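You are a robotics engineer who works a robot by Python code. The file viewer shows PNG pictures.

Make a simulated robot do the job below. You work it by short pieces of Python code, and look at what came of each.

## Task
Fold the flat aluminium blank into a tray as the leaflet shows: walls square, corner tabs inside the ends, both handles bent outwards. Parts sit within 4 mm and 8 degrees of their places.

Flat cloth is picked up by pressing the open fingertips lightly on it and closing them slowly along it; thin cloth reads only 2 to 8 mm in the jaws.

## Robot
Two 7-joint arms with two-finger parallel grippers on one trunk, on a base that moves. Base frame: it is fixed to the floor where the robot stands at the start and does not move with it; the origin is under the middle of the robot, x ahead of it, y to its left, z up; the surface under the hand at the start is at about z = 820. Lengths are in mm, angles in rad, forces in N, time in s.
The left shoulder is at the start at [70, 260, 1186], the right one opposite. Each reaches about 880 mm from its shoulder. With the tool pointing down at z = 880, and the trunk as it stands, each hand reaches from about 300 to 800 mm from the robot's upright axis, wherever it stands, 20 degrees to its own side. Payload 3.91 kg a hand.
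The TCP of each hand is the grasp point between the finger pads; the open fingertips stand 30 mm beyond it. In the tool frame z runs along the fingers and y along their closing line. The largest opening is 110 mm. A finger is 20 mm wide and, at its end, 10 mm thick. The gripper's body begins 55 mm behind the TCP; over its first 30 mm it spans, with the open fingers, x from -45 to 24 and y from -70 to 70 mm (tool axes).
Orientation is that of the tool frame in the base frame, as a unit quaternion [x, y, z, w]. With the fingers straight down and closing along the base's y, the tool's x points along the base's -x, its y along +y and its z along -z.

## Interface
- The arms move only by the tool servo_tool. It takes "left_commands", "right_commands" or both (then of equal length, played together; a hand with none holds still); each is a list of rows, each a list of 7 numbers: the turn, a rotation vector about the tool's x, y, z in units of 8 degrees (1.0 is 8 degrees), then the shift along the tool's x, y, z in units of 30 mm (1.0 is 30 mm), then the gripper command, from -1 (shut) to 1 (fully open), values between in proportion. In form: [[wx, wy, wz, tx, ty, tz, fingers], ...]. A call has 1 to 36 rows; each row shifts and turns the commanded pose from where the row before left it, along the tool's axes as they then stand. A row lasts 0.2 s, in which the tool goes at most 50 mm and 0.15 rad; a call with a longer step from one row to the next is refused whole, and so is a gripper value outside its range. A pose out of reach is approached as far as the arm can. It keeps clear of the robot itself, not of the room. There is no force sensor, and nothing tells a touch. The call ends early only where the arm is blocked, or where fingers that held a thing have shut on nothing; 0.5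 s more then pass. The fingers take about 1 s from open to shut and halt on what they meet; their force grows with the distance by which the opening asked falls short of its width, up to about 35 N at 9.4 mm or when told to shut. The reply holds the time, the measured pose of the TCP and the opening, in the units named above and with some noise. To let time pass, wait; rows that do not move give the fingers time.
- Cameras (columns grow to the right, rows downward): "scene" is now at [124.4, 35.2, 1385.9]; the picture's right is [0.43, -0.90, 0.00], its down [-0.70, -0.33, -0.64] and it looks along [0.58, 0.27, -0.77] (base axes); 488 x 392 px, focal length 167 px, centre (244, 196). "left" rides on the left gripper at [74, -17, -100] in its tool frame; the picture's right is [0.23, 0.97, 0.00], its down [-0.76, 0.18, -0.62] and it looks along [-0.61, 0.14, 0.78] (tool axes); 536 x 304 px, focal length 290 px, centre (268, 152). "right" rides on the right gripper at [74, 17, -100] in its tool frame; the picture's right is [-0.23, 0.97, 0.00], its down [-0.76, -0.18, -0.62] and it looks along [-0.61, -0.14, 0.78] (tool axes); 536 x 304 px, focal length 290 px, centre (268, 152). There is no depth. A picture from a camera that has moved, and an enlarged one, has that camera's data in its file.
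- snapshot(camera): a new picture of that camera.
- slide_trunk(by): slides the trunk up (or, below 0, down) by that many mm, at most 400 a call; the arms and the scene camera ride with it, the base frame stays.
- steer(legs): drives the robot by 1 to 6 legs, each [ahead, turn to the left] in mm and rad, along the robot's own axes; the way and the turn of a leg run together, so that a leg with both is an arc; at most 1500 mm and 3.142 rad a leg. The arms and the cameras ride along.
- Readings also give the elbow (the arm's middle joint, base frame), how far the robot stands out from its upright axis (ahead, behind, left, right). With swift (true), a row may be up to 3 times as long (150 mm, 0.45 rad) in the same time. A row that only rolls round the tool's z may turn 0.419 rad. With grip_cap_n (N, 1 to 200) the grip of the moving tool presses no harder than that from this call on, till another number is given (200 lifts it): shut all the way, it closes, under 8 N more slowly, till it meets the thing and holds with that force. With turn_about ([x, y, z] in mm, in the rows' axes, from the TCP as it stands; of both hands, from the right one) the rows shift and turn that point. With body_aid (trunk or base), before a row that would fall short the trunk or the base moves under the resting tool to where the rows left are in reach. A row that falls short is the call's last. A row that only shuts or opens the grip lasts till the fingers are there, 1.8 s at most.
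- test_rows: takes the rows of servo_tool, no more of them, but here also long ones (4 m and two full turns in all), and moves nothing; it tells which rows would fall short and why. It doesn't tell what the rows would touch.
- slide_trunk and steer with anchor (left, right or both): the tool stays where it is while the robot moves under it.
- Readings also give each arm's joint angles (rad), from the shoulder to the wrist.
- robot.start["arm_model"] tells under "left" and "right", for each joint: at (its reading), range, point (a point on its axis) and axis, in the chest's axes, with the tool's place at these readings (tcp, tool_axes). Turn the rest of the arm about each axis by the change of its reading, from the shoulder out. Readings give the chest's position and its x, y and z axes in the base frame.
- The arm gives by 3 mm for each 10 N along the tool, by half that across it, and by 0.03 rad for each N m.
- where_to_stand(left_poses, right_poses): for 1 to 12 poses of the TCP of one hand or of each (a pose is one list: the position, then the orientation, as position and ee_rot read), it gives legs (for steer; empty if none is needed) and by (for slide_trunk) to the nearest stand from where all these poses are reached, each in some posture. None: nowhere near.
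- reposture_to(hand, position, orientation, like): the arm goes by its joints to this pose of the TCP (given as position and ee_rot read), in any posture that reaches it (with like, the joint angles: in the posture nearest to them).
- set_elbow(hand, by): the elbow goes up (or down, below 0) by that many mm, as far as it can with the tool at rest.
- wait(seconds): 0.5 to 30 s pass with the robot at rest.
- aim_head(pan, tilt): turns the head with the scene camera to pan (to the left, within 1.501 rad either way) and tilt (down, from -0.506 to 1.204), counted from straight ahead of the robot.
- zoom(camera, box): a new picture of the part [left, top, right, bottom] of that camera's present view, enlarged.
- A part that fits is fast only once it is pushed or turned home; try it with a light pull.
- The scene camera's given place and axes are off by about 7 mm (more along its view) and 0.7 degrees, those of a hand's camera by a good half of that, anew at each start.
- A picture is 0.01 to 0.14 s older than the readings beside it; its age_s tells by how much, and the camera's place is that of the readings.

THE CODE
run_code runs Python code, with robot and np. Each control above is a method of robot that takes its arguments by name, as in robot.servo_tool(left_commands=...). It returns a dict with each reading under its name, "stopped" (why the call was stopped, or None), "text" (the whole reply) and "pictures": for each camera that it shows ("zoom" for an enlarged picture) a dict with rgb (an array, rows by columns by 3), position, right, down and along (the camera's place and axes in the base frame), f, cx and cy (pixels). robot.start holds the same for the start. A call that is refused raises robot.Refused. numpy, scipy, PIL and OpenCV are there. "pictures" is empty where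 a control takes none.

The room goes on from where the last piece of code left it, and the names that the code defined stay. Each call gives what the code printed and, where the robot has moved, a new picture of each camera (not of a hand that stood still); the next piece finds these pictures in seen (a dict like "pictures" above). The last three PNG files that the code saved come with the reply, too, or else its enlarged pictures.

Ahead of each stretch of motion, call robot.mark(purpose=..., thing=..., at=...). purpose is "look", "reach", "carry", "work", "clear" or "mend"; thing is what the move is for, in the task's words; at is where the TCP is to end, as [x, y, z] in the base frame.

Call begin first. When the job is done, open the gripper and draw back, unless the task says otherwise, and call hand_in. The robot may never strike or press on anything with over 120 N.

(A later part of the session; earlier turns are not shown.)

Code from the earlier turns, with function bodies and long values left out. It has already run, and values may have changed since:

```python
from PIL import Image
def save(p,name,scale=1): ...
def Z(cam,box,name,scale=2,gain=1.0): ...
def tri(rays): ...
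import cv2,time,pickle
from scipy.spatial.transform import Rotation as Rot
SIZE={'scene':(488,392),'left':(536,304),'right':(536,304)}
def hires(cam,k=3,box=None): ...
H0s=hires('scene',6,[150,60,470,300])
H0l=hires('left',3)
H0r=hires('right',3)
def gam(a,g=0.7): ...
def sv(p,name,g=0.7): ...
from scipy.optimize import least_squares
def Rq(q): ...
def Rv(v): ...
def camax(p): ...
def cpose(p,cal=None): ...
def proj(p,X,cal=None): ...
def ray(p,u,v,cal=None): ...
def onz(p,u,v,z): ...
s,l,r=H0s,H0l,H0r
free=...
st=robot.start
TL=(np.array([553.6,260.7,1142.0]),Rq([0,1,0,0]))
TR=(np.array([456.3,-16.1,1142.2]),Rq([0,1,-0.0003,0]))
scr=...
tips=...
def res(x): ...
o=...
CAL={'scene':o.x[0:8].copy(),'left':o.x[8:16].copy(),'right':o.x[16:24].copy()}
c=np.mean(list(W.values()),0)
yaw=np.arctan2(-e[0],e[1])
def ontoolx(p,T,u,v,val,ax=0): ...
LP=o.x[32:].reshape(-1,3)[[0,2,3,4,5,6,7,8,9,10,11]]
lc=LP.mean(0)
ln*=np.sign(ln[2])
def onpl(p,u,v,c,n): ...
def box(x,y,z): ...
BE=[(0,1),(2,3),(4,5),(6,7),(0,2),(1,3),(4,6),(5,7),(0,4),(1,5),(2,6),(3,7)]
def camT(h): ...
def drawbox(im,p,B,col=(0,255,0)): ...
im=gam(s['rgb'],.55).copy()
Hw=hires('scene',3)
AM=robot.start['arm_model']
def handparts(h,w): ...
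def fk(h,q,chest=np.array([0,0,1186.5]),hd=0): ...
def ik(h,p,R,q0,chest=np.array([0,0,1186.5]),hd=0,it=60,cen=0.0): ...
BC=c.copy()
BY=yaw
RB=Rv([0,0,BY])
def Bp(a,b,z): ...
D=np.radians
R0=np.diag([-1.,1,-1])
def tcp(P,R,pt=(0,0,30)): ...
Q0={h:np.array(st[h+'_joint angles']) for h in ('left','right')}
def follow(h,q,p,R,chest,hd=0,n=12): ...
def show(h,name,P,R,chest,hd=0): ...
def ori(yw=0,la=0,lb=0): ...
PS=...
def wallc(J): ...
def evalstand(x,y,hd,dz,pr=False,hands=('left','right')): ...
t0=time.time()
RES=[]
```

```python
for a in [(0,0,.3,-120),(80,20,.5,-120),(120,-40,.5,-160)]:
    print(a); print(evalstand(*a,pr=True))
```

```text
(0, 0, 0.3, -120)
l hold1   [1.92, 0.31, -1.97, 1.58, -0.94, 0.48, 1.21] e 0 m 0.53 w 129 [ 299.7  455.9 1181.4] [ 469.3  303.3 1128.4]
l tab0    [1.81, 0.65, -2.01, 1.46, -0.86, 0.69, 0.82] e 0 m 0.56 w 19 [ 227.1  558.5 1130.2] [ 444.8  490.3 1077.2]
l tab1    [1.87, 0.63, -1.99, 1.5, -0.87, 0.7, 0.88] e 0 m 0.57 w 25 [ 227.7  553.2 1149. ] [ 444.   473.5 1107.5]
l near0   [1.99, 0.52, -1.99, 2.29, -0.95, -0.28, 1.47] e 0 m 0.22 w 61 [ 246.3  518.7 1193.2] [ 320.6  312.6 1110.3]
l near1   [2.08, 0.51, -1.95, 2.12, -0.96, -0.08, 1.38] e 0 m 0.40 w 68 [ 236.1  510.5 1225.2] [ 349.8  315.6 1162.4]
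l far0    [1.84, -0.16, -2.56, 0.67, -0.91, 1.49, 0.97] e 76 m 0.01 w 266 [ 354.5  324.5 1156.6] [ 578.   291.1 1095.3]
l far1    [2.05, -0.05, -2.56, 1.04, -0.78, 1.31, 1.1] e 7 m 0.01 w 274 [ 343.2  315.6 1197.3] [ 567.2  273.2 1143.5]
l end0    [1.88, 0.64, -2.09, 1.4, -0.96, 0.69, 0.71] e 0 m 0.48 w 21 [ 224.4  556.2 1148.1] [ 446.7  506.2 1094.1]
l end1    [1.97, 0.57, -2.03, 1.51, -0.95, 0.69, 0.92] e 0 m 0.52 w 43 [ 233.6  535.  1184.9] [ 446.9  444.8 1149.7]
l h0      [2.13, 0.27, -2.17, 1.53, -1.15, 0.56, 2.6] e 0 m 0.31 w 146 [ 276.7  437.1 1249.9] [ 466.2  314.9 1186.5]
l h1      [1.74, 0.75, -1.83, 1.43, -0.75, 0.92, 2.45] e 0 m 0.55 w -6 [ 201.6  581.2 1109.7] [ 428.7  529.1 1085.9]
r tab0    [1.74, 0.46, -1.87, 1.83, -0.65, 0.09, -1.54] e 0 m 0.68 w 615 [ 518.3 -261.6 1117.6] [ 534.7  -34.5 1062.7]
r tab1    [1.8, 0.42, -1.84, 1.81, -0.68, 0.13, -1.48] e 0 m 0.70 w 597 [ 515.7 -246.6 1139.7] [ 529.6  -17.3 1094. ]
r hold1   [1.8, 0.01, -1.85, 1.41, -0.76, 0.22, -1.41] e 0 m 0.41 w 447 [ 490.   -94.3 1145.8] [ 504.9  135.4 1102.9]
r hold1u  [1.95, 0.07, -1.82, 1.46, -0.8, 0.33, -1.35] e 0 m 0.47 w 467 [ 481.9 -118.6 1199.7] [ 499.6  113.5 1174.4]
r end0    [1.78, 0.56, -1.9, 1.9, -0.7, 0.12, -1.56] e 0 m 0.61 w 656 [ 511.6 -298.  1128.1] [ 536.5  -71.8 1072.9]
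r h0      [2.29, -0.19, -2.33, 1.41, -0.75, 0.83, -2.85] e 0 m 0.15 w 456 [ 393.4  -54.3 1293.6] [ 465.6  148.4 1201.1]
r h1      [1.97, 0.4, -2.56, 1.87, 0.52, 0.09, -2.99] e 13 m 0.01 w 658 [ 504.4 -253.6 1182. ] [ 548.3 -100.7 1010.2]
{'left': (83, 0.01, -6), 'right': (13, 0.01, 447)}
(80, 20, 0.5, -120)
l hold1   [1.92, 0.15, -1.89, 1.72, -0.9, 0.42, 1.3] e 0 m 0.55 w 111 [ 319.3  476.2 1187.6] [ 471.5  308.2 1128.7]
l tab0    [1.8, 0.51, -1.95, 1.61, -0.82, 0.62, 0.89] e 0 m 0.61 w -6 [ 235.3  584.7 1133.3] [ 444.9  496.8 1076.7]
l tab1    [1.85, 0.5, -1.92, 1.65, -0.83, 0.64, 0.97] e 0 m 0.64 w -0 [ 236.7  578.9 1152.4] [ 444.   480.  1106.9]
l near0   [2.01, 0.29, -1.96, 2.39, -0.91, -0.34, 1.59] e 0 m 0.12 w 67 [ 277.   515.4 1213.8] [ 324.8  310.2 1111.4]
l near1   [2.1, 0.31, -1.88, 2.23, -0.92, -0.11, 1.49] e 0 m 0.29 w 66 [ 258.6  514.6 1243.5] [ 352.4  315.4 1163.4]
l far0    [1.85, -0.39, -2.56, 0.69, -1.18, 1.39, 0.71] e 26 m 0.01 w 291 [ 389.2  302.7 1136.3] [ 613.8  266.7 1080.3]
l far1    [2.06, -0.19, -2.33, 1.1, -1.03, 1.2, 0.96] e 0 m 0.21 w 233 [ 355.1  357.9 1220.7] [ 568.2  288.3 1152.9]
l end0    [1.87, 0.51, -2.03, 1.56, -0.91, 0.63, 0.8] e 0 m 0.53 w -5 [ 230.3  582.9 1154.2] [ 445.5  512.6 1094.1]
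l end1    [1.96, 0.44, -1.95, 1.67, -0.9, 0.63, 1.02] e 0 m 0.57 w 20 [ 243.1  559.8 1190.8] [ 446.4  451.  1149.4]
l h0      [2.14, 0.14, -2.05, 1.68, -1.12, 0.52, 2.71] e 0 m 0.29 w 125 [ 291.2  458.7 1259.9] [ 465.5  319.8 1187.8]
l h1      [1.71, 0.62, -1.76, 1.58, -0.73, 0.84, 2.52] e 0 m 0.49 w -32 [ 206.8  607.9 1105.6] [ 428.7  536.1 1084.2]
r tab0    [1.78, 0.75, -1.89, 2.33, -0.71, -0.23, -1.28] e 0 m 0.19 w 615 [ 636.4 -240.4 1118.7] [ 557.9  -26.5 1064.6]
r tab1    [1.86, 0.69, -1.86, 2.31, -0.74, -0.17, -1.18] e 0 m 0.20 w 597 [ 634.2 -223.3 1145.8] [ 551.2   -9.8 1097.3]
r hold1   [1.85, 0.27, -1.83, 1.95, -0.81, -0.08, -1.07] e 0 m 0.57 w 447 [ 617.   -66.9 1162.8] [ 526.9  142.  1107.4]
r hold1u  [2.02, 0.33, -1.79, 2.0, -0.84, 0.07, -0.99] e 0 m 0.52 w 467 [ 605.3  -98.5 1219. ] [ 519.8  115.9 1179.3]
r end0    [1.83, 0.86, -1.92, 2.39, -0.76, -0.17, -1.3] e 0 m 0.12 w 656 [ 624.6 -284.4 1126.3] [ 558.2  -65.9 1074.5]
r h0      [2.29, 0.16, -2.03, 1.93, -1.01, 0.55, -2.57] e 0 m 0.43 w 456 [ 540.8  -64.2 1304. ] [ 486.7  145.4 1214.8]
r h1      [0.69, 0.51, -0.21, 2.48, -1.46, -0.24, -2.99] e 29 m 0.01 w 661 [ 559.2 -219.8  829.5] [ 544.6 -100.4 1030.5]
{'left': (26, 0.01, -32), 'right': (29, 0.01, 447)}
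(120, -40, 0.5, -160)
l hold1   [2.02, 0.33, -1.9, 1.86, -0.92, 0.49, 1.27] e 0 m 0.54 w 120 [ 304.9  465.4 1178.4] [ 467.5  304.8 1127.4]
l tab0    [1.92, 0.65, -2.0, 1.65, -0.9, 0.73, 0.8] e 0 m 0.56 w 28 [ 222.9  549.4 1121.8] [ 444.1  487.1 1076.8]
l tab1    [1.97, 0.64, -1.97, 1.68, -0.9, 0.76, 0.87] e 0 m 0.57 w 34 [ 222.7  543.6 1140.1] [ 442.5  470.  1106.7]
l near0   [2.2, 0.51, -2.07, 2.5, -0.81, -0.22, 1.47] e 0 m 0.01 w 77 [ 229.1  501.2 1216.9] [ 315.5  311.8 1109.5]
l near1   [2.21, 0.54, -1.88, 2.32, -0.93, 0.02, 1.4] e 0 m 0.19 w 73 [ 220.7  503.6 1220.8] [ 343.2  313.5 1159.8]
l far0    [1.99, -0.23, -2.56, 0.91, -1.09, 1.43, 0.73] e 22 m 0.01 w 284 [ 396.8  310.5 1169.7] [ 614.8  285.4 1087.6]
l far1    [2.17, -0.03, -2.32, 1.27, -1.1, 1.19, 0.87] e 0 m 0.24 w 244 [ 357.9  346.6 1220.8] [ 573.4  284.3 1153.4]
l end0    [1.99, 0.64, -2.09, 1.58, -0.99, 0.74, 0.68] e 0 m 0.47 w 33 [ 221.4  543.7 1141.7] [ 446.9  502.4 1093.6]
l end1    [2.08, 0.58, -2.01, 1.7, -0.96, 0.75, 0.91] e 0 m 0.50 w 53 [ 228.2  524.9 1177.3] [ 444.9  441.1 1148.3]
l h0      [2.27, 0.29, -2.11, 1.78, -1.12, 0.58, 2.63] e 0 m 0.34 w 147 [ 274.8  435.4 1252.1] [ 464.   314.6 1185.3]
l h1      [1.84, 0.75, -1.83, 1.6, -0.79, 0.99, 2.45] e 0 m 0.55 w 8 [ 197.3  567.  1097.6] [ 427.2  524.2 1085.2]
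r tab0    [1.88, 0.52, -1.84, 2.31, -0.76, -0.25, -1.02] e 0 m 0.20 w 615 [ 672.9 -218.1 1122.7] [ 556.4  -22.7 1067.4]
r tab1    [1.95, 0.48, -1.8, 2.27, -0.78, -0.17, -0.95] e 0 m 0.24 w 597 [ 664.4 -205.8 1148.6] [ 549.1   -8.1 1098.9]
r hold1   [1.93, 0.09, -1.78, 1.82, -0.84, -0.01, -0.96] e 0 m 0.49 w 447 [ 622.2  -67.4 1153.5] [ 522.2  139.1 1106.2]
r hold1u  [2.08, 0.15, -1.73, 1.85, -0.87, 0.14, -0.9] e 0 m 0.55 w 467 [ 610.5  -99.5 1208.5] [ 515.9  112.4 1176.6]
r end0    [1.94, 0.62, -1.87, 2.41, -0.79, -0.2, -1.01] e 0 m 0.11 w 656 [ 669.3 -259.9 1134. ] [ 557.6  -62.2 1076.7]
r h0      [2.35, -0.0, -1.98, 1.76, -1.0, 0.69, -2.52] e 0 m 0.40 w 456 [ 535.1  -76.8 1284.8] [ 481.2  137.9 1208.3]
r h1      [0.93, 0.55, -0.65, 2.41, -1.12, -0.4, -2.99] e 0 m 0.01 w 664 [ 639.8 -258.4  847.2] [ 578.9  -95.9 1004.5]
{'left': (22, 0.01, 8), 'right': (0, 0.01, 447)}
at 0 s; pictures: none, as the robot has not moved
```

```python
PS={'left':[('hold1',(0,-35,4),(-90,0,20)),('tab0',(0,108,-20),(-90,0,32)),
 ('end0',(0,158,-19),(-90,0,28)),('h0',(0,85,52),(0,0,0)),('h1',(0,85,52),(0,0,55))],
 'right':[('tab0',(0,-108,-20),(-90,0,-35)),('hold1',(0,40,5),(-90,0,-30)),('hold1u',(0,20,80),(-90,0,-30)),
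 ('near0',(-78,-15,-8),(-90,-28,-28)),('near1',(-33,-15,44),(-90,-28,-28)),('far0',(78,-15,-8),(-90,25,-28)),('far1',(33,-15,44),(-90,25,-28)),
 ('end0',(0,-158,-19),(-90,0,-32)),('h0',(0,-85,80),(0,0,0)),('h1',(0,-85,52),(0,0,-55))]}
for hd in (0.25,0.33,0.4,0.5):
    for d in (0,40,80):
        print(hd,d,[(dz,list(evalstand(d*np.cos(hd*.5),d*np.sin(hd*.5),hd,dz).values())) for dz in (-60,-140,-220)])
print(evalstand(40,8,.38,-140,pr=True))
```

```text
0.25 0 [(-60, [(0, 0.32, -11), (0, 0.01, 441)]), (-140, [(0, 0.3, -14), (0, 0.06, 441)]), (-220, [(0, 0.26, -8), (0, 0.11, 441)])]
0.25 40 [(-60, [(0, 0.24, -35), (0, 0.01, 441)]), (-140, [(0, 0.27, -38), (0, 0.05, 441)]), (-220, [(0, 0.27, -33), (0, 0.14, 441)])]
0.25 80 [(-60, [(0, 0.13, -54), (4, 0.01, 441)]), (-140, [(0, 0.15, -57), (0, 0.05, 441)]), (-220, [(0, 0.24, -54), (0, 0.2, 441)])]
0.33 0 [(-60, [(0, 0.33, 2), (3, 0.01, 441)]), (-140, [(0, 0.31, 0), (0, 0.04, 441)]), (-220, [(0, 0.28, 6), (0, 0.11, 441)])]
0.33 40 [(-60, [(0, 0.29, -26), (8, 0.01, 441)]), (-140, [(0, 0.31, -29), (0, 0.03, 441)]), (-220, [(0, 0.29, -24), (0, 0.15, 441)])]
0.33 80 [(-60, [(0, 0.17, -49), (12, 0.01, 441)]), (-140, [(0, 0.2, -52), (0, 0.06, 441)]), (-220, [(0, 0.28, -48), (0, 0.22, 441)])]
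0.4 0 [(-60, [(0, 0.34, 17), (11, 0.01, 441)]), (-140, [(0, 0.32, 14), (0, 0.02, 441)]), (-220, [(0, 0.29, 22), (0, 0.11, 441)])]
0.4 40 [(-60, [(0, 0.33, -15), (15, 0.01, 441)]), (-140, [(0, 0.33, -18), (0, 0.02, 441)]), (-220, [(0, 0.31, -13), (0, 0.16, 441)])]
0.4 80 [(-60, [(0, 0.22, -42), (19, 0.01, 441)]), (-140, [(0, 0.24, -45), (0, 0.07, 441)]), (-220, [(0, 0.31, -40), (0, 0.19, 441)])]
0.5 0 [(-60, [(0, 0.35, 44), (22, 0.01, 441)]), (-140, [(0, 0.33, 41), (0, 0.01, 441)]), (-220, [(0, 0.25, 51), (0, 0.12, 441)])]
0.5 40 [(-60, [(0, 0.35, 4), (24, 0.01, 441)]), (-140, [(0, 0.34, 1), (0, 0.02, 441)]), (-220, [(0, 0.32, 8), (0, 0.17, 441)])]
0.5 80 [(-60, [(0, 0.28, -28), (18, 0.01, 441)]), (-140, [(0, 0.31, -31), (0, 0.08, 441)]), (-220, [(0, 0.33, -26), (0, 0.09, 441)])]
l hold1   [1.96, 0.26, -1.92, 1.67, -0.93, 0.48, 1.28] e 0 m 0.54 w 118 [ 307.6  468.  1178.8] [ 468.3  305.4 1127.6]
l tab0    [1.87, 0.6, -1.99, 1.58, -0.88, 0.64, 0.89] e 0 m 0.57 w 9 [ 233.5  569.  1131.6] [ 445.7  482.4 1083.3]
l end0    [1.92, 0.61, -2.06, 1.51, -0.95, 0.68, 0.77] e 0 m 0.50 w 6 [ 224.8  571.8 1143.6] [ 444.7  508.7 1093.5]
l h0      [2.19, 0.22, -2.13, 1.62, -1.14, 0.58, 2.66] e 0 m 0.33 w 137 [ 279.8  446.4 1249.6] [ 463.6  316.  1185.6]
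l h1      [1.76, 0.72, -1.78, 1.53, -0.76, 0.89, 2.51] e 0 m 0.49 w -22 [ 202.6  597.6 1097.2] [ 427.3  532.7 1083.9]
r tab0    [1.83, 0.55, -1.86, 2.06, -0.73, -0.01, -1.35] e 0 m 0.45 w 606 [ 571.  -247.7 1123.4] [ 540.5  -21.1 1072.4]
r hold1   [1.88, 0.11, -1.83, 1.65, -0.81, 0.14, -1.23] e 0 m 0.51 w 441 [ 543.6  -83.8 1154.2] [ 510.9  143.6 1108.9]
r hold1u  [2.03, 0.17, -1.79, 1.68, -0.84, 0.27, -1.18] e 0 m 0.57 w 461 [ 531.4 -111.  1207.2] [ 504.4  120.  1179.8]
r near0   [2.08, -0.11, -1.94, 2.23, -1.03, -0.51, -0.69] e 0 m 0.29 w 488 [ 483.4  -21.3 1219.2] [ 341.2  110.9 1088.2]
r near1   [2.14, 0.04, -1.9, 2.13, -0.98, -0.35, -0.91] e 0 m 0.38 w 491 [ 497.6  -74.1 1242.9] [ 385.2  102.2 1137.4]
r far0    [1.79, 0.12, -1.97, 1.1, -0.83, 0.86, -1.48] e 0 m 0.52 w 487 [ 553.8  -86.1 1118.2] [ 649.2  124.2 1079.8]
r far1    [1.88, 0.2, -1.86, 1.34, -0.84, 0.77, -1.32] e 0 m 0.60 w 487 [ 554.2 -115.7 1152.3] [ 611.2  110.3 1129.7]
r end0    [1.87, 0.65, -1.89, 2.13, -0.78, 0.04, -1.38] e 0 m 0.39 w 646 [ 562.8 -286.5 1132.1] [ 541.6  -58.8 1081.6]
r h0      [2.33, -0.02, -2.16, 1.64, -0.91, 0.72, -2.77] e 0 m 0.23 w 456 [ 453.9  -69.4 1294. ] [ 472.8  147.2 1206.9]
r h1      [1.91, 0.67, -2.0, 2.13, -0.3, -0.02, -2.98] e 0 m 0.02 w 637 [ 559.  -294.4 1139.9] [ 547.6  -70.7 1071.5]
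{'left': (0, 0.33, -22), 'right': (0, 0.02, 441)}
at 0 s; pictures: none, as the robot has not moved
```

```python
q=hires('scene',6,[170,215,235,275]); Image.fromarray(gam(q['rgb'],.55)).resize((1170,1080),Image.LANCZOS).save('a.png')
for u,v in [(287,292),(335,545),(235,60),(262,190)]:
    o_,d_=ray(s,u,v); print('corner az',np.degrees(np.arctan2(d_[1],d_[0])))
print('table back',onz(s,1700,695,817),onz(s,1918,732,817),onz(s,945,560,817))
```

```text
corner az 40.16130675706793
corner az 40.48765447827489
corner az 40.302198344196924
corner az 40.33054725454602
table back [1045.3 -546.9  817. ] [1065.2 -691.   817. ] [974.2  47.  817. ]
at 0 s; pictures: a.png
```

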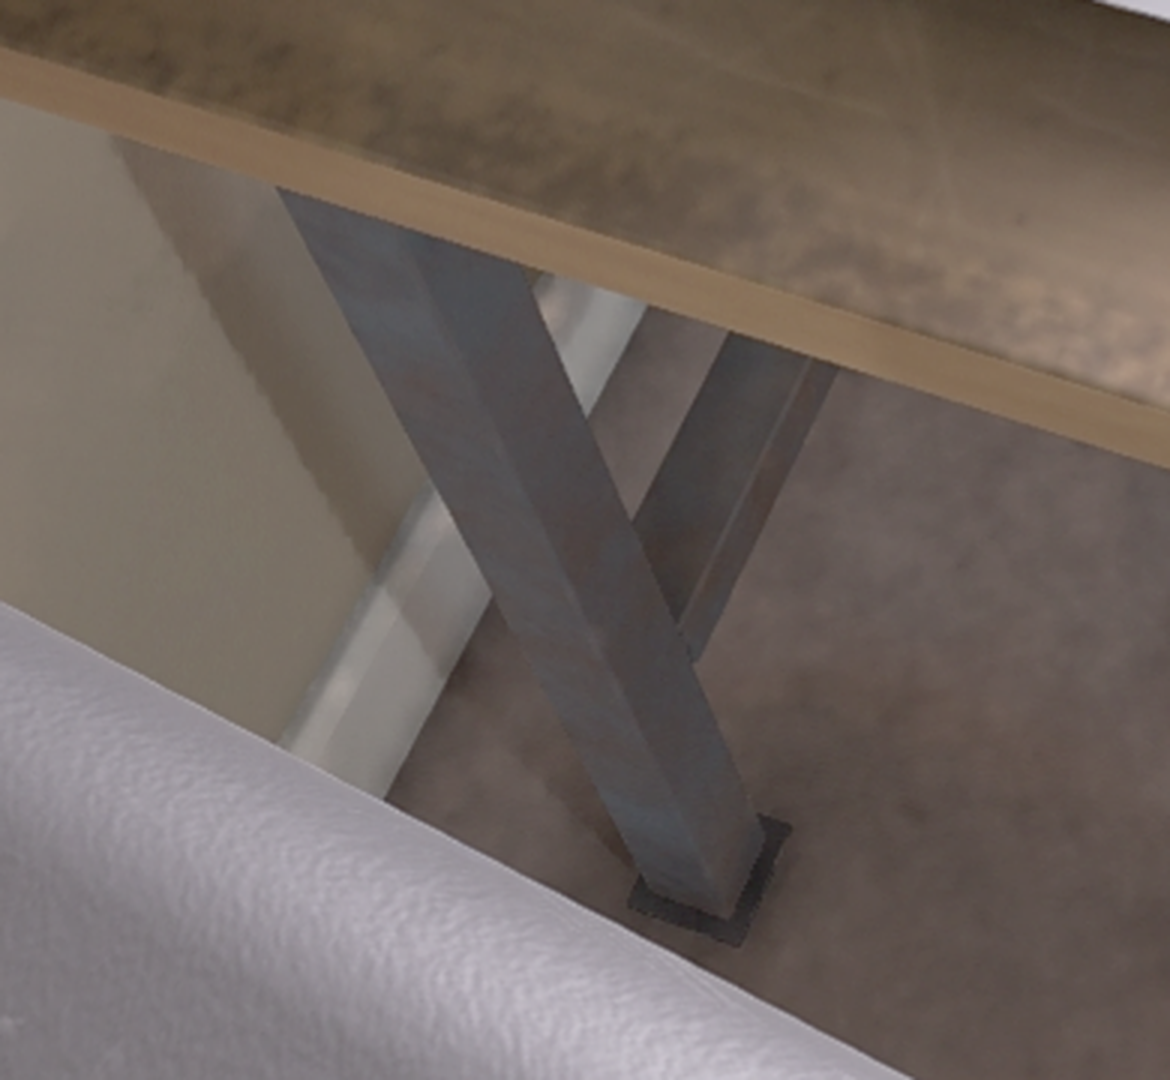

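```python
for u,v in [(385,800),(494,597),(588,414),(648,306)]: print(onz(q,u/3,v/3,0))
for hd in (.3,.4,.45,.5):
    e=Rv([0,0,hd])@np.array(st['left_elbow']); print(hd,e)
print(evalstand(0,0,.42,-180,pr=True))
L=[list(tcp(Bp(*P),ori(*O)))+list(Rot.from_matrix(ori(*O)).as_quat()) for n,P,O in PS['left']]
Rr=[list(tcp(Bp(*P),ori(*O)))+list(Rot.from_matrix(ori(*O)).as_quat()) for n,P,O in PS['right']]
print(robot.where_to_stand(left_poses=[[float(v) for v in p] for p in L],right_poses=[[float(v) for v in p] for p in Rr])['text'])
```

```text
[358.6 637.9   0. ]
[459.3 649.    0. ]
[557.3 661.8   0. ]
[620.  667.8   0. ]
0.3 [ 220.2  484.5 1401.1]
0.4 [ 170.7  504.1 1401.1]
0.45 [ 145.3  512.  1401.1]
0.5 [ 119.5  518.6 1401.1]
l hold1   [2.02, 0.12, -1.97, 1.4, -0.95, 0.67, 1.15] e 0 m 0.52 w 160 [ 267.8  422.  1160.2] [ 459.6  292.7 1123.1]
l tab0    [1.92, 0.41, -2.04, 1.31, -0.91, 0.83, 0.82] e 0 m 0.52 w 56 [ 216.4  520.7 1117.3] [ 441.6  468.  1080.2]
l end0    [1.96, 0.41, -2.14, 1.23, -0.97, 0.88, 0.69] e 0 m 0.43 w 57 [ 213.1  519.4 1127.5] [ 442.6  492.9 1089. ]
l h0      [2.22, 0.05, -2.23, 1.3, -1.16, 0.78, 2.46] e 0 m 0.31 w 192 [ 247.1  387.5 1220.1] [ 460.2  300.9 1175.6]
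l h1      [1.83, 0.53, -1.83, 1.26, -0.81, 1.06, 2.46] e 0 m 0.55 w 22 [ 193.3  552.5 1087. ] [ 425.1  519.1 1083.7]
r tab0    [1.91, 0.6, -1.86, 1.96, -0.76, 0.14, -1.38] e 0 m 0.55 w 606 [ 533.2 -255.  1106.8] [ 529.8  -23.7 1070.6]
r hold1   [1.94, 0.15, -1.84, 1.54, -0.83, 0.27, -1.29] e 0 m 0.56 w 441 [ 506.   -90.4 1137.1] [ 501.1  141.6 1105.9]
r hold1u  [2.09, 0.2, -1.82, 1.54, -0.87, 0.41, -1.26] e 0 m 0.60 w 461 [ 490.7 -114.7 1186.2] [ 494.1  119.3 1175.9]
r near0   [2.13, 0.04, -1.92, 2.17, -0.99, -0.39, -0.85] e 0 m 0.34 w 492 [ 462.9  -64.2 1199.6] [ 340.9  100.6 1086.4]
r near1   [2.18, 0.15, -1.89, 2.05, -0.96, -0.22, -1.04] e 0 m 0.47 w 491 [ 469.3 -106.8 1216.3] [ 381.5   93.9 1133.6]
r far0    [1.86, 0.08, -2.08, 0.89, -0.84, 1.07, -1.54] e 0 m 0.48 w 487 [ 507.9  -63.2 1099.2] [ 635.5  131.6 1074.5]
r far1    [1.95, 0.18, -1.94, 1.15, -0.87, 0.95, -1.4] e 0 m 0.58 w 487 [ 509.4 -100.4 1137. ] [ 598.5  116.  1126.6]
r end0    [1.96, 0.7, -1.89, 2.02, -0.82, 0.18, -1.42] e 0 m 0.49 w 646 [ 524.3 -292.3 1114.2] [ 530.6  -60.8 1079.7]
r h0      [2.41, -0.04, -2.33, 1.5, -0.82, 0.89, -2.85] e 0 m 0.15 w 456 [ 398.5  -64.9 1273.2] [ 462.6  147.2 1197.4]
r h1      [2.0, 0.71, -2.0, 2.02, -0.34, 0.12, -2.95] e 0 m 0.05 w 637 [ 520.  -300.5 1121.4] [ 536.5  -72.7 1069.4]
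{'left': (0, 0.31, 22), 'right': (0, 0.05, 441)}
legs: [[0.0, 0.785], [106.1, 0.0], [0.0, -0.524]]
by: 0.0
at 0 s; pictures: scene
```

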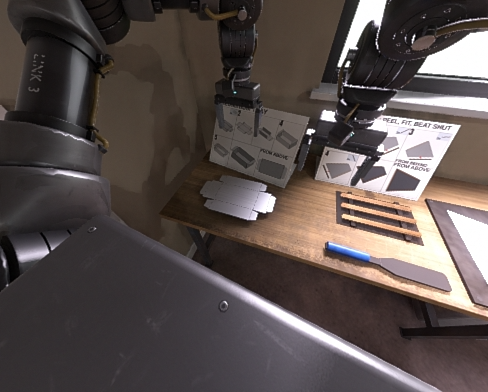

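```python
def wallc(J): return min((605+0.115*J[3][0]-J[3][1])-75,(605+0.115*J[4][0]-J[4][1])-60,(605+0.115*J[5][0]-J[5][1])-50)
for h,T in (('left',TL),('right',TR)):
    q_=Q0[h]
    for hd in np.linspace(0,.45,10):
        q_,e,J=ik(h,T[0],T[1],q_,np.array([0,0,1186.5]),hd,it=40)
        print(h,round(hd,2),np.round(q_,2).tolist(),round(e,1),J[3],round(wallc(J)))
```

```text
left 0.0 [2.26, 0.45, -2.06, 1.53, -1.46, 0.61, 2.53] 0.0 [ 351.3  400.4 1399.2] 170
left 0.05 [2.24, 0.37, -2.06, 1.46, -1.44, 0.63, 2.49] 0.0 [ 343.9  390.4 1399.8] 179
left 0.1 [2.22, 0.29, -2.06, 1.39, -1.43, 0.66, 2.45] 0.0 [ 336.4  379.3 1399.7] 189
left 0.15 [2.21, 0.21, -2.07, 1.31, -1.42, 0.69, 2.4] 0.0 [ 329.   366.9 1398.6] 201
left 0.2 [2.2, 0.13, -2.09, 1.22, -1.42, 0.72, 2.35] 0.0 [ 321.7  352.9 1396.4] 214
left 0.25 [2.19, 0.04, -2.11, 1.13, -1.41, 0.77, 2.3] 0.0 [ 314.6  336.9 1393. ] 229
left 0.3 [2.18, -0.05, -2.15, 1.03, -1.4, 0.83, 2.24] 0.0 [ 307.8  318.6 1387.9] 247
left 0.35 [2.17, -0.16, -2.22, 0.91, -1.39, 0.91, 2.17] 0.0 [ 301.6  297.4 1380.4] 267
left 0.4 [2.16, -0.27, -2.32, 0.79, -1.37, 1.03, 2.11] 0.0 [ 295.7  273.3 1369.4] 291
left 0.45 [2.15, -0.38, -2.46, 0.69, -1.3, 1.19, 2.1] 0.0 [ 289.4  250.9 1355.7] 312
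right 0.0 [2.36, 0.03, -1.93, 1.72, -1.11, 0.73, -2.99] 0.0 [ 345.4 -242.8 1447.1] 615
right 0.05 [2.36, 0.09, -1.93, 1.78, -1.12, 0.71, -2.95] 0.0 [ 358.  -247.4 1447.9] 617
right 0.1 [2.36, 0.15, -1.93, 1.83, -1.13, 0.7, -2.91] 0.0 [ 370.4 -251.4 1448.4] 619
right 0.15 [2.37, 0.21, -1.94, 1.89, -1.14, 0.68, -2.87] 0.0 [ 382.7 -254.8 1448.4] 621
right 0.2 [2.38, 0.26, -1.94, 1.94, -1.15, 0.67, -2.83] 0.0 [ 394.8 -257.6 1448.1] 623
right 0.25 [2.39, 0.32, -1.94, 2.0, -1.16, 0.66, -2.79] 0.0 [ 406.7 -260.  1447.4] 624
right 0.3 [2.4, 0.38, -1.95, 2.05, -1.17, 0.66, -2.76] 0.0 [ 418.4 -261.9 1446.3] 624
right 0.35 [2.42, 0.44, -1.95, 2.1, -1.18, 0.66, -2.72] 0.0 [ 429.9 -263.3 1444.7] 624
right 0.4 [2.44, 0.5, -1.96, 2.15, -1.19, 0.65, -2.68] 0.0 [ 441.1 -264.3 1442.7] 624
right 0.45 [2.46, 0.55, -1.97, 2.2, -1.21, 0.66, -2.65] 0.0 [ 452.1 -264.9 1440. ] 624
at 0 s; pictures: none, as the robot has not moved
```

```python
CUR=dict(robot.start); LOG=[]
def upd(r,quiet=False):
    global CUR
    for k,v in r.items():
        if k not in('pictures',): CUR[k]=v
    LOG.append({k:v for k,v in r.items() if k!='pictures'})
    if r.get('stopped'): print('STOPPED',r['stopped'])
    if not quiet:
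        for h in ('left','right'):
            print(h,CUR[h+'_position'],'w',CUR[h+'_gripper_width'],'q',CUR[h+'_joint angles'],'elb',CUR[h+'_elbow'])
        print('t',CUR['t'],CUR['robot x, y, heading'],CUR['chest position'],CUR['stands out'])
    return r
def pose(h): return np.array(CUR[h+'_position'],float),Rq(CUR[h+'_ee_rot'])
def fl(v): return [float(x) for x in v]
robot.mark(purpose='reach',thing='aluminium blank',at=[554,261,962])
r_=upd(robot.slide_trunk(by=-180)); print(r_['text'])
H1s=hires('scene',6,[150,60,400,230]); H1l=hires('left',3); H1r=hires('right',3)
sv(H1s,'a.png',.6)
```

```text
left [554.6, 259.9, 961.6] w 109.8 q [2.26, 0.45, -2.058, 1.525, -1.459, 0.616, 2.527] elb [350.6, 400.0, 1219.3]
right [456.8, -16.1, 962.8] w 110.1 q [2.332, 0.038, -1.89, 1.714, -1.162, 0.71, -3.011] elb [351.0, -244.2, 1262.6]
t 2.9 [-1.3, 1.0, 0.003] [0.1, 0.8, 1006.8] [607.0, 284.0, 481.0, 326.0]
t: 2.9
left_position: [554.6, 259.9, 961.6]
left_ee_rot: [0.0, 1.0, 0.0, 0.0]
left_gripper_width: 109.8
left_joint angles: [2.26, 0.45, -2.058, 1.525, -1.459, 0.616, 2.527]
left_elbow: [350.6, 400.0, 1219.3]
right_position: [456.8, -16.1, 962.8]
right_ee_rot: [0.0, 1.0, -0.001, 0.0]
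right_gripper_width: 110.1
right_joint angles: [2.332, 0.038, -1.89, 1.714, -1.162, 0.71, -3.011]
right_elbow: [351.0, -244.2, 1262.6]
trunk travel left (down, up): [-516.0, 424.0]
robot x, y, heading: [-1.3, 1.0, 0.003]
stands out: [607.0, 284.0, 481.0, 326.0]
chest position: [0.1, 0.8, 1006.8]
chest axes: [[1.0, 0.0, -0.0002], [0.0, 1.0, -0.0001], [0.0002, 0.0001, 1.0]]
head pan, tilt: [0.442, 0.878]
at 3 s; pictures: scene, right, left, a.png
```

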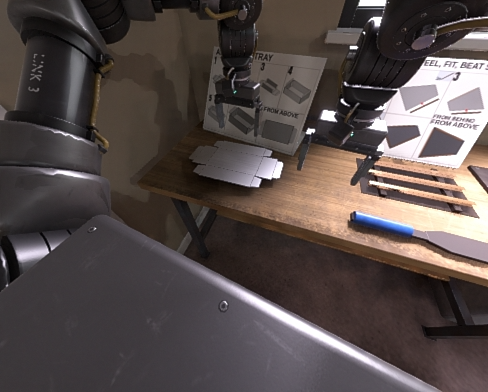

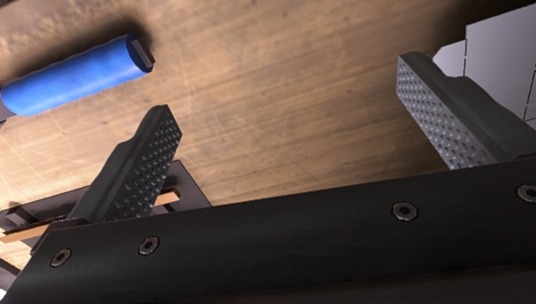

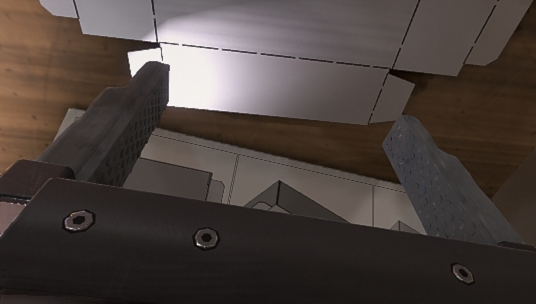

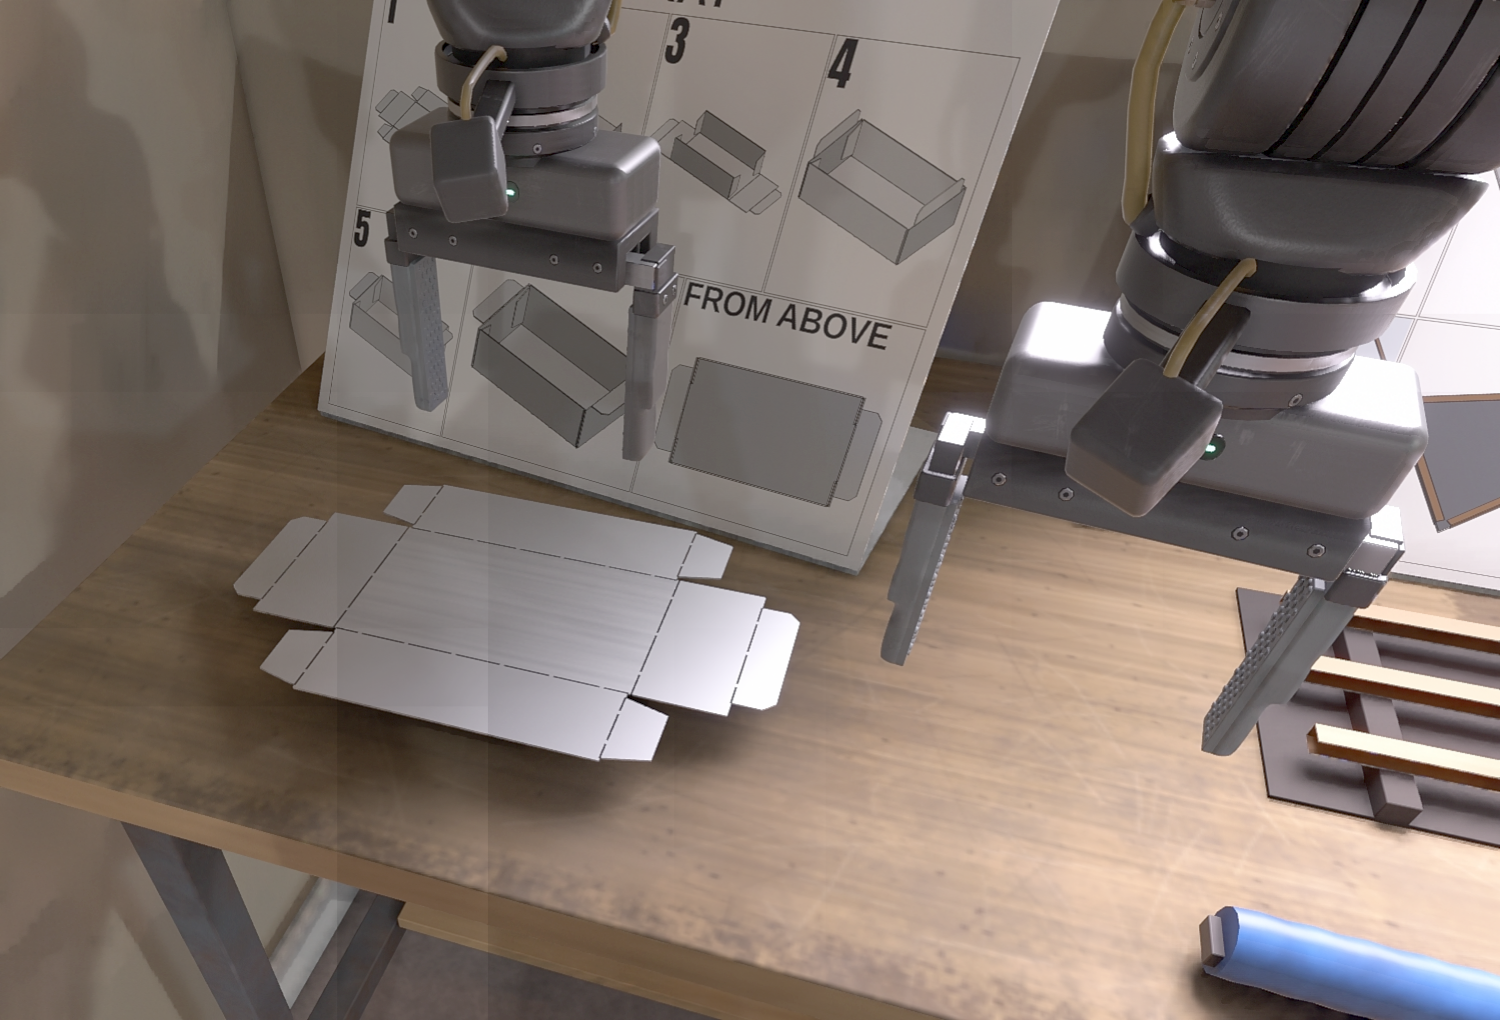

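```python
from scipy.ndimage import map_coordinates,gaussian_filter
M=dict(x=BC[0],y=BC[1],z=BC[2],yaw=np.degrees(BY),ra=0.,rb=0.,A=50.,Hw=50.,Bw=83.5,t0=2.,t1=10.,Lt=24.,Be=85.,He=51.,Ae=50.,Ah=40.3,Lh=21.7,ch=6.,
       wF=0.,wN=0.,eL=0.,eR=0.,hL=0.,hR=0.,tFL=0.,tFR=0.,tNL=0.,tNR=0.)
def MR(m): return Rv([0,0,D(m['yaw'])])@Rv([D(m['ra']),D(m['rb']),0])
def panels(m,world=True):
    P={}; ea,eb,ez=np.eye(3)
    P['base']=np.array([[m['A'],m['Be'],0],[-m['A'],m['Be'],0],[-m['A'],-m['Be'],0],[m['A'],-m['Be'],0]])
    for n,sa in (('F',1),('N',-1)):
        th=D(m['w'+n]); u=sa*ea*np.cos(th)+ez*np.sin(th); nn=-sa*ea*np.sin(th)+ez*np.cos(th); o=sa*ea*m['A']
        P['w'+n]=np.array([o+eb*m['Bw'],o+eb*m['Bw']+u*m['Hw'],o-eb*m['Bw']+u*m['Hw'],o-eb*m['Bw']])
        for k,sb in (('L',1),('R',-1)):
            ph=D(m['t'+n+k]); v=sb*eb*np.cos(ph)+nn*np.sin(ph); oo=o+sb*eb*m['Bw']
            P['t'+n+k]=np.array([oo+u*m['t0'],oo+u*m['t1']+v*m['Lt'],oo+u*(m['Hw']-m['t1']+2)+v*m['Lt'],oo+u*(m['Hw']-m.get('t2',1.))])
    for k,sb in (('L',1),('R',-1)):
        th=D(m['e'+k]); u=sb*eb*np.cos(th)+ez*np.sin(th); o=sb*eb*m['Be']
        P['e'+k]=np.array([o+ea*m['Ae'],o+ea*m['Ae']+u*m['He'],o-ea*m['Ae']+u*m['He'],o-ea*m['Ae']])
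        th-=D(m['h'+k]); v=sb*eb*np.cos(th)+ez*np.sin(th); oo=o+u*m['He']; a,L,c_=m['Ah'],m['Lh'],m['ch']
        P['h'+k]=np.array([oo+ea*a,oo+ea*a+v*(L-c_),oo+ea*(a-c_)+v*L,oo-ea*(a-c_)+v*L,oo-ea*a+v*(L-c_),oo-ea*a])
    if world:
        R=MR(m); c_=np.array([m['x'],m['y'],m['z']]); P={k:v@R.T+c_ for k,v in P.items()}
    return P
# (panel,i,j,t0,t1,kind): kind e = outline step, s = slot (dark line)
EDG=[]
for n in 'FN':
    EDG+=[('w'+n,1,2,.02,.98,'e'),('w'+n,3,0,.03,.97,'s')]
    for k in 'LR': EDG+=[('t'+n+k,0,1,.3,.92,'e'),('t'+n+k,1,2,.06,.94,'e'),('t'+n+k,2,3,.08,.9,'e'),('t'+n+k,3,0,.08,.92,'s')]
for k in 'LR':
    EDG+=[('e'+k,0,1,.15,.96,'e'),('e'+k,2,3,.04,.85,'e'),('e'+k,1,2,.02,.08,'e'),('e'+k,1,2,.92,.98,'e'),('e'+k,3,0,.04,.96,'s'),('h'+k,5,0,.04,.96,'s'),('h'+k,0,1,.15,.9,'e'),('h'+k,2,3,.03,.97,'e'),('h'+k,4,5,.1,.85,'e')]
def stamp(p,src=None):
    src=src or CUR
    p['hands']={h:(np.array(src[h+'_position'],float),Rq(src[h+'_ee_rot']),src[h+'_gripper_width']) for h in ('left','right')}; return p
def hidden(p,X,P,own,pad=2.5):
    o=cpose(p)[0]; hid=np.zeros(len(X),bool)
    for h,(t,R,w) in p['hands'].items():
        ol=R.T@(o-t); d=(X-t)@R-ol
        for n,B in handparts(h,w).items():
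            if h==p['cam'] and n=='cam': continue
            lo=B.min(0)-pad;hi=B.max(0)+pad
            with np.errstate(all='ignore'): a=(lo-ol)/d;b=(hi-ol)/d
            tn=np.minimum(a,b).max(1);tf=np.maximum(a,b).min(1); hid|=(tn<tf)&(tf>0)&(tn<1)
    for n,V in P.items():
        if n==own: continue
        nn=np.cross(V[1]-V[0],V[-1]-V[0]);nn/=np.linalg.norm(nn); d=X-o
        t=((V[0]-o)@nn)/(d@nn); Y=o+d*t[:,None]; ins=(t>0)&((1-t)*np.linalg.norm(d,axis=1)>.6)
        for i in range(len(V)):
            e=V[(i+1)%len(V)]-V[i]; ins&=(np.cross(e/np.linalg.norm(e),Y-V[i])@nn)>-.5
        hid|=ins
    return hid
def measure(p,m,rng=2.0,step=3.0,dp=np.zeros(6),only=None,slots=True):
    if 'g' not in p: p['g']=np.stack([gaussian_filter(np.sqrt(p['rgb'][...,i].astype(np.float32)),.9) for i in range(3)])
    P=panels(m); obs=[]; Hh,Ww=p['rgb'].shape[:2]; o=cpose(p)[0]
    for n,i,j,a,b,kind in EDG:
        if only and n not in only: continue
        if kind=='s' and (not slots or abs(m[n])>25): continue
        A_,B_=P[n][i],P[n][j]; ts=np.linspace(a,b,max(2,int(np.linalg.norm(B_-A_)*(b-a)/step))); X=A_+np.outer(ts,B_-A_)
        hid=hidden(p,X,P,n); U=proj(p,pert(p,X,dp)); U2=proj(p,pert(p,X+(B_-A_)*.01,dp))
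        for t,x,u,u2,hd_ in zip(ts,X,U,U2,hid):
            zc=(x-o)@p['A'][:,2]
            if hd_ or zc<20: continue
            r_=max(2.5,rng*p['f']/zc)
            if not(r_+2<u[0]<Ww-r_-2 and r_+2<u[1]<Hh-r_-2): continue
            d=(u2-u)/np.linalg.norm(u2-u); nr=np.array([-d[1],d[0]]); ss=np.arange(-r_,r_+.01,.25)
            pr_=0
            for k in (-1.5,0,1.5):
                Q=u-.5+np.outer(ss,nr)+d*k; pr_=pr_+np.stack([map_coordinates(g,[Q[:,1],Q[:,0]],order=1) for g in p['g']])/3
            if kind=='e': sc=np.linalg.norm(gaussian_filter(pr_,(0,2),order=(0,1),mode='nearest'),axis=0)*4
            else: sc=gaussian_filter(pr_.sum(0),max(3,1.6*p['f']/zc),order=2,mode='nearest',truncate=6)*max(3,1.6*p['f']/zc)**2
            k=sc.argmax()
            if k<2 or k>len(ss)-3 or sc[k]<(.22 if kind=='e' else .4): continue
            obs.append((n,i,j,t,u+nr*ss[k],nr,max(.35,.3*p['f']/zc)))
    return obs
def pert(p,X,dp):
    o=np.array(p['position']) if p['cam']=='scene' else p['hands'][p['cam']][0]
    return (X-o)@Rv(dp[3:]).T+o+dp[:3]
def eres(p,obs,P,cal,dp):
    if not obs: return np.zeros(0)
    X=np.array([P[n][i]*(1-t)+P[n][j]*t for n,i,j,t,*_ in obs]); U=proj(p,pert(p,X,dp),cal)
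    r_=((U-np.array([o[4] for o in obs]))*np.array([o[5] for o in obs])).sum(1)/np.array([o[6] for o in obs])
    return np.sign(r_)*np.sqrt(2*np.log1p(r_**2/2))
def overlay(p,m,name,obs=None,crop=True,sc=None,g=.6,hands=False):
    P=panels(m); dp=p.get('dp',np.zeros(6)); U=proj(p,pert(p,np.vstack(list(P.values())),dp)); Hh,Ww=p['rgb'].shape[:2]
    x0,y0=np.maximum(0,U.min(0)-60).astype(int) if crop else (0,0); x1,y1=np.minimum([Ww,Hh],U.max(0)+60).astype(int) if crop else (Ww,Hh)
    sc=sc or min(4,1500/(x1-x0),1100/(y1-y0)); im=cv2.resize(gam(p['rgb'][y0:y1,x0:x1],g),None,fx=sc,fy=sc,interpolation=cv2.INTER_CUBIC)
    f=lambda u:np.int32(((u-[x0,y0])*sc-.5)*16)
    for n,V in P.items():
        for u in proj(p,pert(p,V,dp)): cv2.circle(im,tuple(f(u).tolist()),40,(255,0,0),-1,cv2.LINE_AA,4)
    for o in obs or []: cv2.circle(im,tuple(f(o[4]).tolist()),20,(0,255,0),-1,cv2.LINE_AA,4)
    if hands:
        for h,(t,R,w) in p['hands'].items():
            for n in ('tipp','tipm'):
                q=proj(p,handparts(h,w)[n]@R.T+t)
                for i,j in BE: cv2.line(im,tuple(f(q[i]).tolist()),tuple(f(q[j]).tolist()),(255,255,0),1,cv2.LINE_AA,4)
    Image.fromarray(im).save(name)
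for p in (H0s,H0l,H0r): stamp(p,robot.start)
for p in (H1s,H1l,H1r): stamp(p)
FX=o.x[32:].reshape(-1,3).copy(); GX=o.x[24:32].copy()
def bundle(pics,keys,rngs=(5,2,1.2)):
    global CAL,FX,GX
    for rng in rngs:
        for p in pics: p.setdefault('dp',np.zeros(6)); p['obs']=measure(p,M,rng,step=5,dp=p['dp'])
        nk=len(keys); np_=len(pics)
        def un(x):
            m=dict(M); m.update(zip(keys,x[:nk])); cal={c_:np.r_[x[nk+7*i:nk+7*i+6],0,x[nk+7*i+6]] for i,c_ in enumerate(SIZE)}
            k=nk+21; return m,cal,x[k:k+6*np_].reshape(-1,6),x[k+6*np_:k+6*np_+8],x[k+6*np_+8:].reshape(-1,3)
        def res(x):
            m,cal,dps,g,X=un(x); P=panels(m); R=[]; dd={id(p):d for p,d in zip(pics,dps)}
            for p,d in zip(pics,dps): R+=[eres(p,p['obs'],P,cal,d)*.6,d/np.array([.45]*3+[.0007]*3)]
            for f,Pt in zip(free[:17],X):
                for p,u,v in f: R.append((proj(p,pert(p,Pt,dd[id(p)]),cal)[0]-[u+.5,v+.5])/1.0)
            for p,T,i,u,v in scr: R.append((proj(p,T[0]+T[1]@[g[0],g[4+i],g[1]],cal)[0]-[u+.5,v+.5])/(2 if p is s else 12))
            for p,T,i,j,u,v in tips: R.append((proj(p,T[0]+T[1]@[i*g[2],j*55,g[3]],cal)[0]-[u+.5,v+.5])/6)
            R.append([(g[3]-29.5)/1])
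            for c_,k in (('scene',1),('left',.8),('right',.8)): R.append(cal[c_]/np.array([5*k,5*k,8*k,.009*k,.009*k,.009*k,1,.005]))
            return np.concatenate(R)
        x0=np.r_[[M[k] for k in keys],np.concatenate([CAL[c_][[0,1,2,3,4,5,7]] for c_ in SIZE]),np.concatenate([p['dp'] for p in pics]),GX,FX[:17].ravel()]
        oo=least_squares(res,x0,x_scale='jac',max_nfev=12)
        m,CAL,dps,GX,FX=un(oo.x); M.update(m)
        for p,d in zip(pics,dps): p['dp']=d
        print(rng,round(oo.cost,1),len(oo.fun))
    sd=np.sqrt(np.diag(np.linalg.pinv(oo.jac.T@oo.jac)))
    print({k:(round(float(M[k]),2),round(float(d),2)) for k,d in zip(keys,sd)}); print({k:np.round(v,4).tolist() for k,v in CAL.items()}); print('mat z',FX[14:17,2]); print(np.round(dps[:,:3],1).tolist())
t0=time.time()
PICS=[H0s,H0l,H0r,H1s,H1l,H1r]
bundle(PICS,['x','y','z','yaw','A','Hw','Bw','t0','t1','Lt','Be','He','Ae','Ah','Lh']); print(time.time()-t0)
overlay(H1s,M,'a.png',H1s['obs'],hands=True); overlay(H1l,M,'b.png',H1l['obs'],crop=False,hands=True)
```

```text
5 80.1 1146
2 61.8 1156
1.2 61.6 1160
{'x': (509.24, 0.72), 'y': (254.55, 0.56), 'z': (849.26, 1.38), 'yaw': (6.7, 0.12), 'A': (50.04, 0.12), 'Hw': (50.42, 0.13), 'Bw': (83.04, 0.19), 't0': (3.12, 0.34), 't1': (10.25, 0.16), 'Lt': (24.35, 0.11), 'Be': (85.13, 0.19), 'He': (50.17, 0.13), 'Ae': (50.48, 0.13), 'Ah': (40.44, 0.16), 'Lh': (22.26, 0.1)}
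{'scene': [-1.701, 11.2435, -4.1481, 0.0067, -0.0038, 0.0036, 0.0, -0.0013], 'left': [-7.6382, -0.5648, 8.3281, 0.0012, -0.0007, -0.0009, 0.0, -0.001], 'right': [-5.2002, 3.6629, 6.3913, -0.0064, -0.0031, -0.0081, 0.0, 0.0012]}
mat z [819.2 816.7 821.5]
[[-0.1, 0.2, 0.1], [0.1, 0.1, -0.2], [-0.1, 0.1, -0.1], [0.0, -0.1, 0.0], [-0.1, -0.1, 0.2], [0.2, -0.2, 0.1]]
16.67440152168274
at 3 s; pictures: a.png, b.png
```

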